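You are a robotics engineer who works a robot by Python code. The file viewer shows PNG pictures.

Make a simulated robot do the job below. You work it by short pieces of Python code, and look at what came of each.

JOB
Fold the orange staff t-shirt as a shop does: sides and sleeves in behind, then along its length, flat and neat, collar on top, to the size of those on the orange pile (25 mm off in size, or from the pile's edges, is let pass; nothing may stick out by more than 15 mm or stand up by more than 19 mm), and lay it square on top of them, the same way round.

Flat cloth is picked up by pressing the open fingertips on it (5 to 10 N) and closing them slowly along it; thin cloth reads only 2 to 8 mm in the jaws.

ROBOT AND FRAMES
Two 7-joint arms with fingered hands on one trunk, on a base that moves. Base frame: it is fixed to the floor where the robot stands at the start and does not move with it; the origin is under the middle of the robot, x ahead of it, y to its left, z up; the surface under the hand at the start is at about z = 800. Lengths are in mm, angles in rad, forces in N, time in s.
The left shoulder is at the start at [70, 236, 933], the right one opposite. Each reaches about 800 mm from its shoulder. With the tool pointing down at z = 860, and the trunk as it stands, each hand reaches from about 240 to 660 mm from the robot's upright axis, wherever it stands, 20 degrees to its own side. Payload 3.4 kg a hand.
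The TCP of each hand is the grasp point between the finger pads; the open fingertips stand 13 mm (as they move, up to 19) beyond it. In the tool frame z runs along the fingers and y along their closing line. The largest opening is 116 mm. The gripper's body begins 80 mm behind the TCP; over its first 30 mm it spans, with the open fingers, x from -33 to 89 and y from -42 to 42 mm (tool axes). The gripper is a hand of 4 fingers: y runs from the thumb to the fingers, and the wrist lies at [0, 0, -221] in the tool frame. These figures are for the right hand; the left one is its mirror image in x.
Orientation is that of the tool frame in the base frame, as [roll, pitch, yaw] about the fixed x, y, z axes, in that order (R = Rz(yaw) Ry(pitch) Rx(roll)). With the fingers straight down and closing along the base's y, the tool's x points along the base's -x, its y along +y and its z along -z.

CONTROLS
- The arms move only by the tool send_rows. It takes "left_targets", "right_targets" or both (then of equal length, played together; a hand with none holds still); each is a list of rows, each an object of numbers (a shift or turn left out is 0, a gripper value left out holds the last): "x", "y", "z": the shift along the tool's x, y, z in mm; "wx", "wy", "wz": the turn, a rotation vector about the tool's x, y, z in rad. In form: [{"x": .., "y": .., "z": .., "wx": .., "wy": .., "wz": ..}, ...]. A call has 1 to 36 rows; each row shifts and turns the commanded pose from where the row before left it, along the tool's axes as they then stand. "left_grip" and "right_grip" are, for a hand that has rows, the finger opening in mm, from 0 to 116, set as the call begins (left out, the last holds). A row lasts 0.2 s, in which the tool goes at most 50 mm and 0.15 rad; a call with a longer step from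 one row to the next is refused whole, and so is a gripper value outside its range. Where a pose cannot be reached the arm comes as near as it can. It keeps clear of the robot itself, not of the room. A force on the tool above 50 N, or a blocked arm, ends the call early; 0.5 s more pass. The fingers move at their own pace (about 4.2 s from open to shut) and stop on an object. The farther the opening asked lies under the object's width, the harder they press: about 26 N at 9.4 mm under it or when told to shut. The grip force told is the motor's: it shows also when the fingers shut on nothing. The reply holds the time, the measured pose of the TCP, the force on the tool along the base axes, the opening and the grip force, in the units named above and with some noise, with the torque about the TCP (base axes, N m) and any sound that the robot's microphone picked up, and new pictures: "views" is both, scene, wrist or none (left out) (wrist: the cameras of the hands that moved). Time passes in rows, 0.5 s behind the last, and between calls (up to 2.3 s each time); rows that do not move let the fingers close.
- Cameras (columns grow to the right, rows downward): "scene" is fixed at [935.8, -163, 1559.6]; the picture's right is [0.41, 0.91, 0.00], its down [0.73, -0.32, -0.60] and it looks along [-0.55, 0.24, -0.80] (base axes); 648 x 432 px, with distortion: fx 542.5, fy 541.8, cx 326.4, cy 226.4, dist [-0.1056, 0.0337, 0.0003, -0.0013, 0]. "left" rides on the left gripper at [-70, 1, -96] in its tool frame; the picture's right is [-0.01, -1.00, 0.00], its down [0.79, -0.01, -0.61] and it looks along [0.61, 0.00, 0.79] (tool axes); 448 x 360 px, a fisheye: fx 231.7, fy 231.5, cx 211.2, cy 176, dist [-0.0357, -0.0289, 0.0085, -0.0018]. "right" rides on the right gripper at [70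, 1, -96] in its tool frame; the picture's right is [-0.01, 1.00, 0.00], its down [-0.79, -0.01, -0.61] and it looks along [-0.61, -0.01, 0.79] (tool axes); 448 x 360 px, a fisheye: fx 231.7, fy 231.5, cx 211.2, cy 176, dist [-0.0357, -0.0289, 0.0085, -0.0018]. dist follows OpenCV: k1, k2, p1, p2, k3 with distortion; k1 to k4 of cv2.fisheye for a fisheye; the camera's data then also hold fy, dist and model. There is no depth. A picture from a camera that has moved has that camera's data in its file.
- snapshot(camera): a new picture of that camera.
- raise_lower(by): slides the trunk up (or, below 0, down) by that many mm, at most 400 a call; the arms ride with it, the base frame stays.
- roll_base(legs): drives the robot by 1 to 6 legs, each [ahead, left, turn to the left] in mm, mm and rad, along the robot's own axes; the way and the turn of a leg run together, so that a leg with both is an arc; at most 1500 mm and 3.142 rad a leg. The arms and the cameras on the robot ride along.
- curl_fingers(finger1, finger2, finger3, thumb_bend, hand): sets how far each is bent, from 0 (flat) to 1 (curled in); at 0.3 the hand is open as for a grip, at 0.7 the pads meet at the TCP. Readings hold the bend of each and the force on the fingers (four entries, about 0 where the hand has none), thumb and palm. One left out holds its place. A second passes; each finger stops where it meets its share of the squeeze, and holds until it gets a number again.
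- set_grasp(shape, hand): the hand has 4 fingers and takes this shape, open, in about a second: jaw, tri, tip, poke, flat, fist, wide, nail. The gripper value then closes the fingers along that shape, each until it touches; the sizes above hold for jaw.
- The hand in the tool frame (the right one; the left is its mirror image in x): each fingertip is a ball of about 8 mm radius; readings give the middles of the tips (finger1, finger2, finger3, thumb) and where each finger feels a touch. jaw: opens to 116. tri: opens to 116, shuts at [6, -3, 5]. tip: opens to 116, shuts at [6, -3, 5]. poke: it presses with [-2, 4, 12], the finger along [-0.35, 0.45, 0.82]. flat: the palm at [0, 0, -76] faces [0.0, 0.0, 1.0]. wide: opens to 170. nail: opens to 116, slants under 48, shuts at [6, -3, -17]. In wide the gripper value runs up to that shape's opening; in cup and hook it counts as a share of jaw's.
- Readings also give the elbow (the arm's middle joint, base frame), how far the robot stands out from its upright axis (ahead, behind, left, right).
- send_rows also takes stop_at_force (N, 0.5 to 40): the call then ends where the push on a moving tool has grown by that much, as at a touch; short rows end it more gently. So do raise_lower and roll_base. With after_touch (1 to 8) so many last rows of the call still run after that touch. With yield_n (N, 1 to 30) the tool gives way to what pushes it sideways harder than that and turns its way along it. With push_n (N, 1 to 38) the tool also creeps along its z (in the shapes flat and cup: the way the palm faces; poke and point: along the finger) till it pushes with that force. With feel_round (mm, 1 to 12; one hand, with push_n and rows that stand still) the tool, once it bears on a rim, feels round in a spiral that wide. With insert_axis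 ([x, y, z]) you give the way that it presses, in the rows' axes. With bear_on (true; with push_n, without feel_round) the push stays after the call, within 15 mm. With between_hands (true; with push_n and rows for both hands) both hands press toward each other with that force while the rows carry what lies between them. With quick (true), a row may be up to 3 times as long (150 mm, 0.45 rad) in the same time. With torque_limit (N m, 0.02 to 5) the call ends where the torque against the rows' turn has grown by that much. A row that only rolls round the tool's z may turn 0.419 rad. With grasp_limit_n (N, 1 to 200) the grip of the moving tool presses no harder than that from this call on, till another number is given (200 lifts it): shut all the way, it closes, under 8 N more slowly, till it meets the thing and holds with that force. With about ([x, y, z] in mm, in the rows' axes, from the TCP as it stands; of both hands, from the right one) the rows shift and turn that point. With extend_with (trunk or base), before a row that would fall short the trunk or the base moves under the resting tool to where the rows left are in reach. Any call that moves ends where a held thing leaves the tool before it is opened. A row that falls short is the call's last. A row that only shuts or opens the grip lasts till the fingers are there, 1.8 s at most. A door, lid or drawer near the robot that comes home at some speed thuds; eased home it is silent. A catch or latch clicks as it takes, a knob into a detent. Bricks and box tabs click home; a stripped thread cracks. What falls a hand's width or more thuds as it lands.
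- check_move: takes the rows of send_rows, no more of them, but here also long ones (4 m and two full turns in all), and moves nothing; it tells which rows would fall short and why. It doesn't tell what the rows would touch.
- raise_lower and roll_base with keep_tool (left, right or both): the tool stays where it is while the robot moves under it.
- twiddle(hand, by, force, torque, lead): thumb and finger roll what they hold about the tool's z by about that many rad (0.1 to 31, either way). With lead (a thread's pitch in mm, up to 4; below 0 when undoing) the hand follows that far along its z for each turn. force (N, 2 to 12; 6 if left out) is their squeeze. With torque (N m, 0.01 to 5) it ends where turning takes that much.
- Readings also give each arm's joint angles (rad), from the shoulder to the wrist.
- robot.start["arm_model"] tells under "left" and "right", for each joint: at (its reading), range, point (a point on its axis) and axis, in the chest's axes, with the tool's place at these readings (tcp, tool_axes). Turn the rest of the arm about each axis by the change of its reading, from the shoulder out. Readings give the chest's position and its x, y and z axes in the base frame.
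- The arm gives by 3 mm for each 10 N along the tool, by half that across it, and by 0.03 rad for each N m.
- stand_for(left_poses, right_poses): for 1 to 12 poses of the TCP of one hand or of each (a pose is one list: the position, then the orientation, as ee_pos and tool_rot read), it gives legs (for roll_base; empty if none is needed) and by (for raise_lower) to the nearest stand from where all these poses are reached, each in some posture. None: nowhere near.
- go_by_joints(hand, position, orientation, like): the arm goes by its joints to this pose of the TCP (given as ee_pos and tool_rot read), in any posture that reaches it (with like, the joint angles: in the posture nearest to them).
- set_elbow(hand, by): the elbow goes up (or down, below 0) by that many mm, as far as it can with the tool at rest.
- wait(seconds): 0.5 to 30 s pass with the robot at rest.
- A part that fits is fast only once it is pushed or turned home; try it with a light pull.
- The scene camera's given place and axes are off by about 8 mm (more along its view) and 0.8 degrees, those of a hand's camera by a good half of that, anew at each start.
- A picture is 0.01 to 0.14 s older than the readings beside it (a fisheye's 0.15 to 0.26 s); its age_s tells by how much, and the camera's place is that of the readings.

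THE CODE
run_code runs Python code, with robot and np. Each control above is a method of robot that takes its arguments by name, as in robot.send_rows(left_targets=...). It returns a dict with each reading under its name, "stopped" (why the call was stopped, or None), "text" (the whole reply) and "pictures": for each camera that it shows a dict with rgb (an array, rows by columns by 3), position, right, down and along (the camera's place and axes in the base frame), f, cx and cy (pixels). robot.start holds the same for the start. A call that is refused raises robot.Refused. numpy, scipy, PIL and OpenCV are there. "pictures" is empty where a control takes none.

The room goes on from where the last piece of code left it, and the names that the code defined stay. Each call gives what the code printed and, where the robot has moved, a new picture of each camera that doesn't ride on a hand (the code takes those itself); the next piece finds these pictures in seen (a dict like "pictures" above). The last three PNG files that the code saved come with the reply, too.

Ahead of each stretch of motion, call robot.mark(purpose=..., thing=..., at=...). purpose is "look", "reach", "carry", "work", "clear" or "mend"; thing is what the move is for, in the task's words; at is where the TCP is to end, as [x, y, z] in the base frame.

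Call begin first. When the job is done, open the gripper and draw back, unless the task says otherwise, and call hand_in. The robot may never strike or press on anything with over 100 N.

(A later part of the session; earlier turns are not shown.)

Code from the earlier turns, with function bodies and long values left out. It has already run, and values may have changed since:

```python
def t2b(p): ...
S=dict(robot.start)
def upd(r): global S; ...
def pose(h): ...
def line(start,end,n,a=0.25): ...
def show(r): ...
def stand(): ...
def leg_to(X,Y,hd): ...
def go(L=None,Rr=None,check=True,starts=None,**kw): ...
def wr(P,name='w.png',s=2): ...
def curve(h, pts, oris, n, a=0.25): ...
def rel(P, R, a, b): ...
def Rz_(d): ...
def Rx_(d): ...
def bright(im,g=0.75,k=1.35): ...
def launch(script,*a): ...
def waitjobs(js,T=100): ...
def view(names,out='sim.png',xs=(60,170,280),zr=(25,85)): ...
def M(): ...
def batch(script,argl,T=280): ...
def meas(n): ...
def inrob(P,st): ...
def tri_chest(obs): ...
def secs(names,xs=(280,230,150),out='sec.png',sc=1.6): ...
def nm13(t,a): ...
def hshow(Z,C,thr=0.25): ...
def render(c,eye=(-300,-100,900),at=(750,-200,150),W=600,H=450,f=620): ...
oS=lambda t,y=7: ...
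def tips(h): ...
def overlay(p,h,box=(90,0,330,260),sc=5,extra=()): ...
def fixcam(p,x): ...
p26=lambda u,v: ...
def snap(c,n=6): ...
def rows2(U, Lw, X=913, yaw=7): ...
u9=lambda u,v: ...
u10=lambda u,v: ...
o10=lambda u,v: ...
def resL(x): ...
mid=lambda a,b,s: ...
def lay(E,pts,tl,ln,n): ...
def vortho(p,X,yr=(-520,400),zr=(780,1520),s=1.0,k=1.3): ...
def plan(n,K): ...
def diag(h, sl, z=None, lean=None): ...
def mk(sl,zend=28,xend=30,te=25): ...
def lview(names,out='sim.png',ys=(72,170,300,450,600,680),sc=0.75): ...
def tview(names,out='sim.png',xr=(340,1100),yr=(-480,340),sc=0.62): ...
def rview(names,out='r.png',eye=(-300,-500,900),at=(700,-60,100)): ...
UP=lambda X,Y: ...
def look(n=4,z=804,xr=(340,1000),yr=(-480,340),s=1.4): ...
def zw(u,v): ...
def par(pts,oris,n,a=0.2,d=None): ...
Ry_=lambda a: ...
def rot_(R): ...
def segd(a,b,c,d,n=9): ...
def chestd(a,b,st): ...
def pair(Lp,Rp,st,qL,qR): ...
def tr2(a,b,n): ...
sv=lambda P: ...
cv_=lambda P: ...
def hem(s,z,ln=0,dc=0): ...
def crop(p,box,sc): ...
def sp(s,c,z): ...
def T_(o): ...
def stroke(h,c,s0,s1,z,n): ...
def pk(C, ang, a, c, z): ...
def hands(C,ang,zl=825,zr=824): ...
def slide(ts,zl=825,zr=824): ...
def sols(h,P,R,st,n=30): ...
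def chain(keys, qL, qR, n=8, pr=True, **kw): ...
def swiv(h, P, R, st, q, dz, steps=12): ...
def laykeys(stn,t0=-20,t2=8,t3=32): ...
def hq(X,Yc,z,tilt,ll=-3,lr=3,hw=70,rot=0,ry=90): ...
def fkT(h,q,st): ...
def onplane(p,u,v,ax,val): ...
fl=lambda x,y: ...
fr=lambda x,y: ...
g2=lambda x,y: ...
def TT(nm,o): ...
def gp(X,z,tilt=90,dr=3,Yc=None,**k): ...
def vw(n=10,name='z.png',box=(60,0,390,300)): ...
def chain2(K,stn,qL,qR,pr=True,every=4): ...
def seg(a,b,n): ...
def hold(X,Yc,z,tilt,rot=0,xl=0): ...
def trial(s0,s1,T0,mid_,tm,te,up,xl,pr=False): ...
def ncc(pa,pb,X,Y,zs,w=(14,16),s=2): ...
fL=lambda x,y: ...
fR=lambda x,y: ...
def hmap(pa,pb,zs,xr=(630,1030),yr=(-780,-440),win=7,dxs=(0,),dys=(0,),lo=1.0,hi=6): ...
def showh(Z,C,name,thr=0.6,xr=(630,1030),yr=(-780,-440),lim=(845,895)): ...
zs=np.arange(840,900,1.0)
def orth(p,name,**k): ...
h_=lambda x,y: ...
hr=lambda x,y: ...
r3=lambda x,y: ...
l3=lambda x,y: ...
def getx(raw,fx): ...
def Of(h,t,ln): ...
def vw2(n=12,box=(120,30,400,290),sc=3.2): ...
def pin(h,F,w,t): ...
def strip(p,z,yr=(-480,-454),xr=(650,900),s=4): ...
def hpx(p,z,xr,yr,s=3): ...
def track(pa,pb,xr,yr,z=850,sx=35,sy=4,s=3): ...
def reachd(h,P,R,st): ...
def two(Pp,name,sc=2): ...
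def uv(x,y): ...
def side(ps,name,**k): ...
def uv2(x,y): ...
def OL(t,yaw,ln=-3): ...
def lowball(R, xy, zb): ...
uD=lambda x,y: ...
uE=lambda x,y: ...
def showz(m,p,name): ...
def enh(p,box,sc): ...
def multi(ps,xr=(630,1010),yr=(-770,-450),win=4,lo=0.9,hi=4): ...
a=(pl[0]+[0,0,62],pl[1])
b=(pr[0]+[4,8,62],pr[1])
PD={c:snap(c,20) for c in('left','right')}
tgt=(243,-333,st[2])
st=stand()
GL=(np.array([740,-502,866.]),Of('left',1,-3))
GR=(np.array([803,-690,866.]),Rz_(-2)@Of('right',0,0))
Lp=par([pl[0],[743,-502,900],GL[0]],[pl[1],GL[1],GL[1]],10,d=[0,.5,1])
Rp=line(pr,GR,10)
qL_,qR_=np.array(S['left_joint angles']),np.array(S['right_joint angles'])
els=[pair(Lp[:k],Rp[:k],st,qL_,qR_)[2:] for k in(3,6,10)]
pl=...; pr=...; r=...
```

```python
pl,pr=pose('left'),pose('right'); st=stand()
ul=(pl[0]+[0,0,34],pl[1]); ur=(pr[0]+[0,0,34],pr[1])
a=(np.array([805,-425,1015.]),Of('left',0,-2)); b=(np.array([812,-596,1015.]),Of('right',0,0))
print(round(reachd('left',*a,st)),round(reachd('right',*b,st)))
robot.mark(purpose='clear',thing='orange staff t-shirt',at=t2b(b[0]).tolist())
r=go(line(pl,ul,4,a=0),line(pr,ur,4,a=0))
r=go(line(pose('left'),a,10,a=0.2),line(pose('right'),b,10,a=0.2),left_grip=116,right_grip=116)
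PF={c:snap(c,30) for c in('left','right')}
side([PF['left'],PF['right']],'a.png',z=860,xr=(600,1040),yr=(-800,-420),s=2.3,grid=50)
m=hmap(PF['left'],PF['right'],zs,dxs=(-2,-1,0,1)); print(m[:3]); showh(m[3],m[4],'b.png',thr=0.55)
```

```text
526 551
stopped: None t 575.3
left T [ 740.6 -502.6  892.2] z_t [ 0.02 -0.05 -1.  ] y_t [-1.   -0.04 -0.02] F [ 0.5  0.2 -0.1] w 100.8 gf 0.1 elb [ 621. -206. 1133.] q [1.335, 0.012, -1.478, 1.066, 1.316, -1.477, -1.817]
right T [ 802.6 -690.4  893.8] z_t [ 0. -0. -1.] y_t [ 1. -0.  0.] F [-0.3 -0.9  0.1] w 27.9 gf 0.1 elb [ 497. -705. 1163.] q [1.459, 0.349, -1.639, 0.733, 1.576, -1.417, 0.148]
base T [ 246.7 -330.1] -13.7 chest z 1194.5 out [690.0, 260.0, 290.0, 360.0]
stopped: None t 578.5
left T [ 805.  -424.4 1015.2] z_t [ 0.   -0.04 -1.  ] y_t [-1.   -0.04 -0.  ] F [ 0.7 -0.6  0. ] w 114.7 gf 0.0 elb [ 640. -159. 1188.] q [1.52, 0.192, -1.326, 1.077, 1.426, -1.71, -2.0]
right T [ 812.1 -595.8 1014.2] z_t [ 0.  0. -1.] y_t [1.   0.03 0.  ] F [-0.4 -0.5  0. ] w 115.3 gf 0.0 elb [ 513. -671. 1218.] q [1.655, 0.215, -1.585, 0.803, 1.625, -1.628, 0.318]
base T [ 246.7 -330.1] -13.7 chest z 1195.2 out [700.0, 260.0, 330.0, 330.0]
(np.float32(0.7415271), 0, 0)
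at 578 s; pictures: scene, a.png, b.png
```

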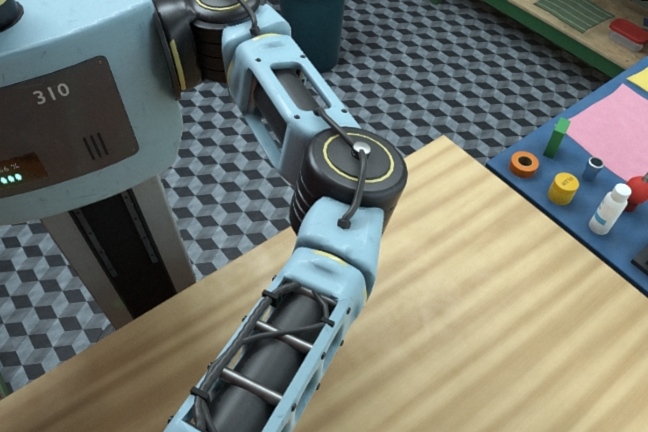

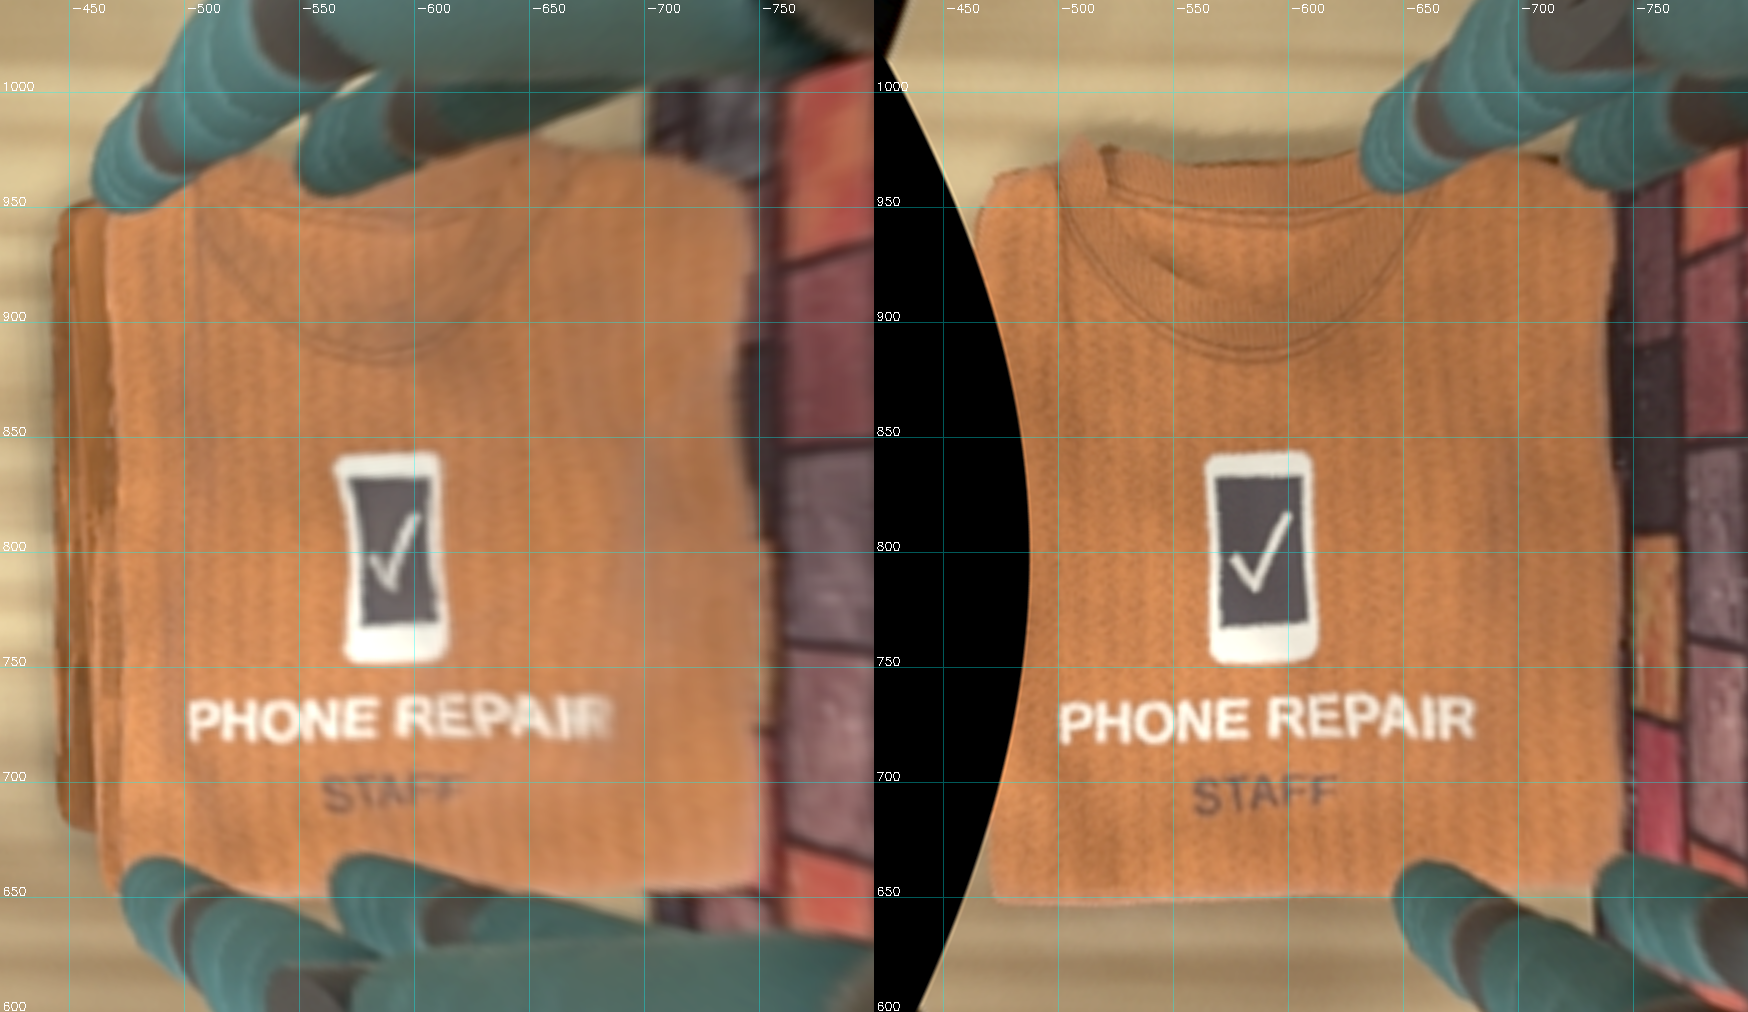

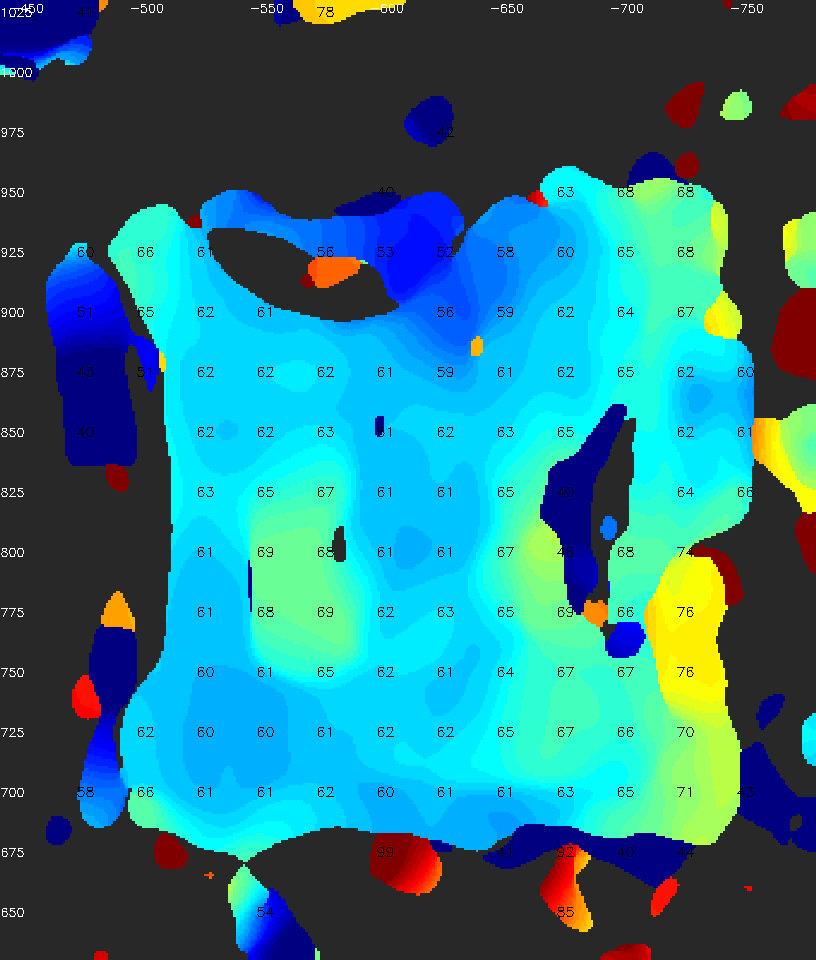

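```python
st=stand(); tgt=(30,-270,st[2])
robot.mark(purpose='clear',thing='orange staff t-shirt',at=t2b(rel(*pose('right'),st,(*tgt,st[3]))[0]).tolist())
r=upd(robot.roll_base(legs=[leg_to(*tgt)])); show(r)
PG={c:snap(c,24) for c in('left','right')}
wr(PG,'w.png',2)
side([PG['left'],PG['right']],'a.png',z=850,xr=(560,1040),yr=(-800,-420),s=2.2,grid=50)
```

```text
stopped: None t 580.6
left T [ 588.2 -364.4 1016.1] z_t [ 0.01 -0.03 -1.  ] y_t [-1.   -0.04 -0.01] F [ 0.7 -0.4  0.2] w 114.7 gf 0.0 elb [ 423. -101. 1189.] q [1.522, 0.187, -1.33, 1.072, 1.424, -1.716, -2.0]
right T [ 594.7 -536.2 1015.1] z_t [ 0.  0. -1.] y_t [1.   0.03 0.  ] F [-0.2 -1.1  0.3] w 115.3 gf 0.2 elb [ 297. -613. 1218.] q [1.656, 0.22, -1.583, 0.812, 1.625, -1.628, 0.321]
base T [  27.9 -267. ] -13.7 chest z 1195.2 out [690.0, 260.0, 330.0, 330.0]
at 581 s; pictures: scene, w.png, a.png
```

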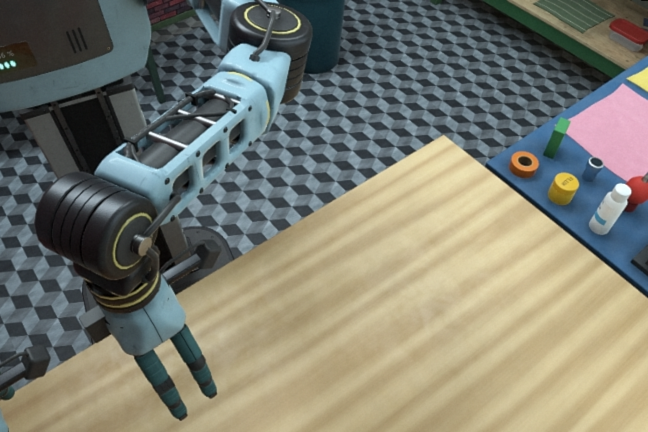

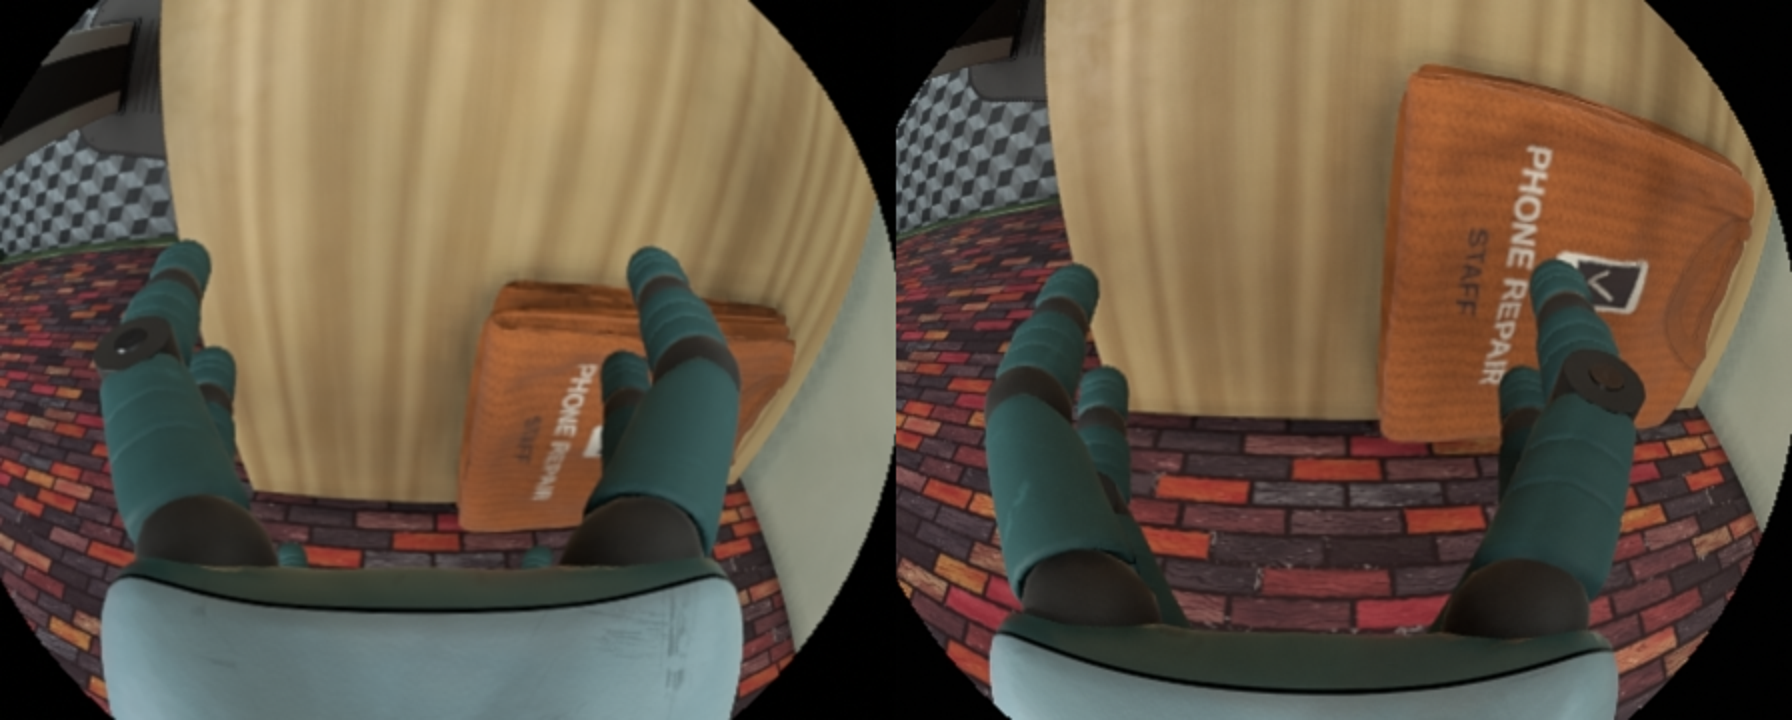

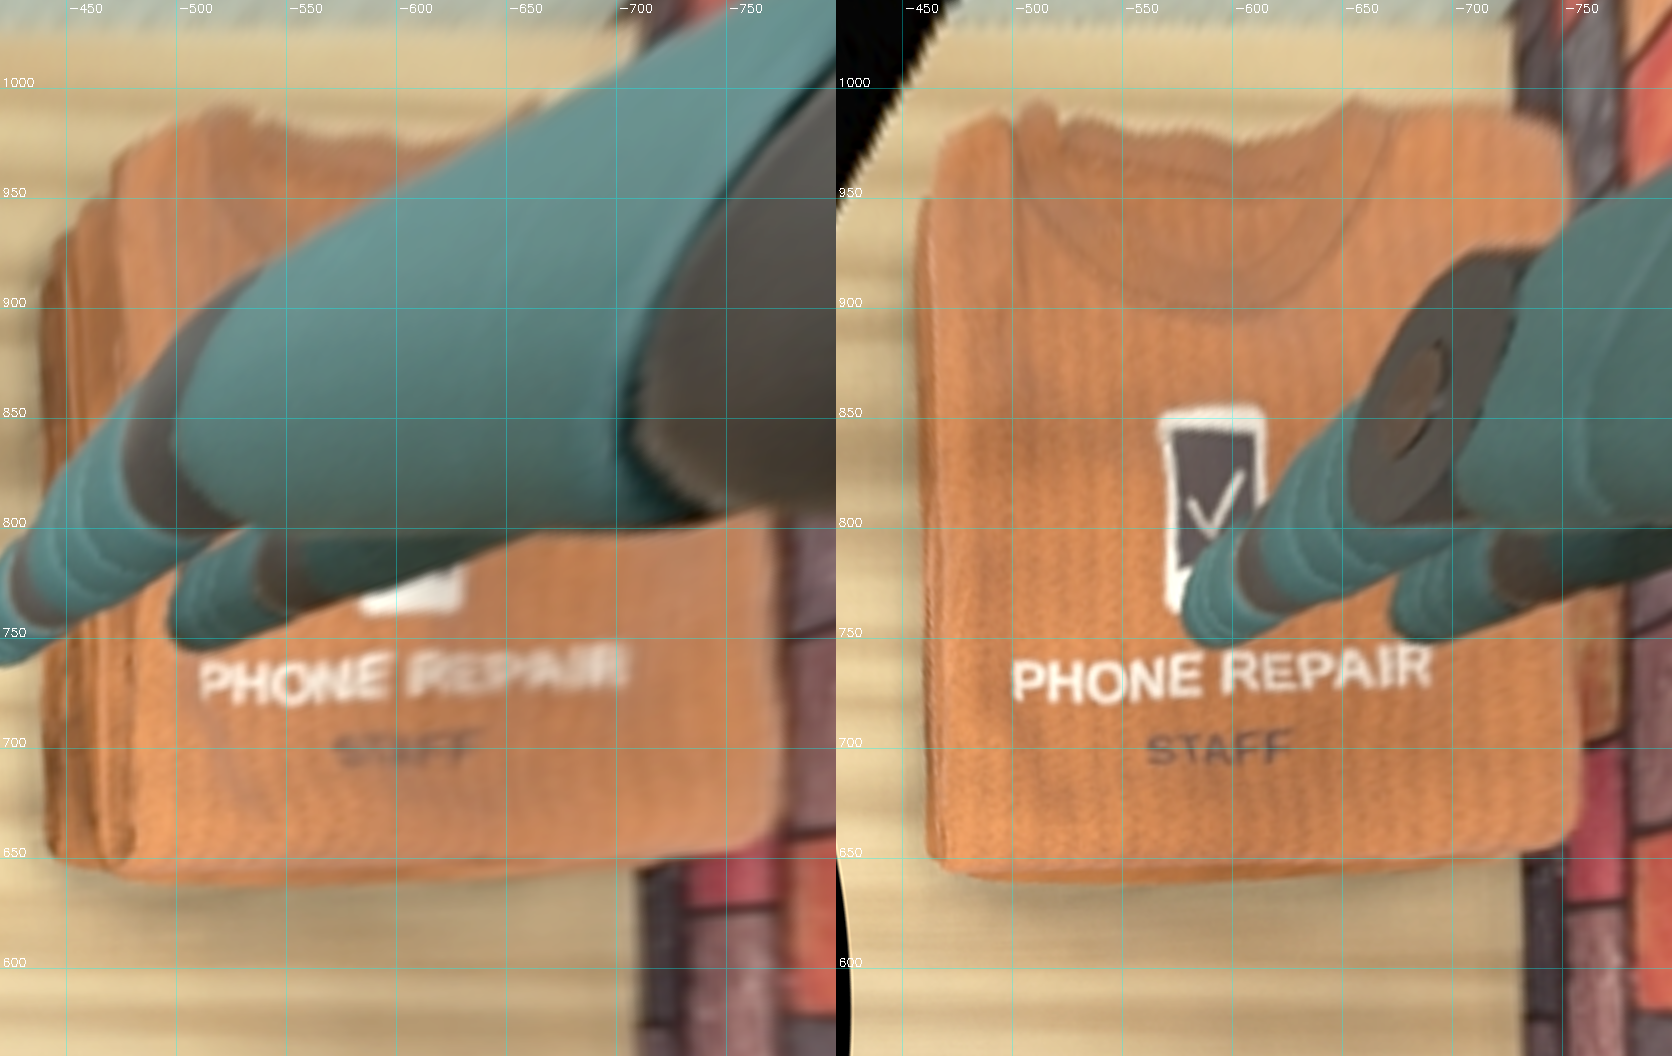

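Request:
hand_in()

```text
Handed in.
```

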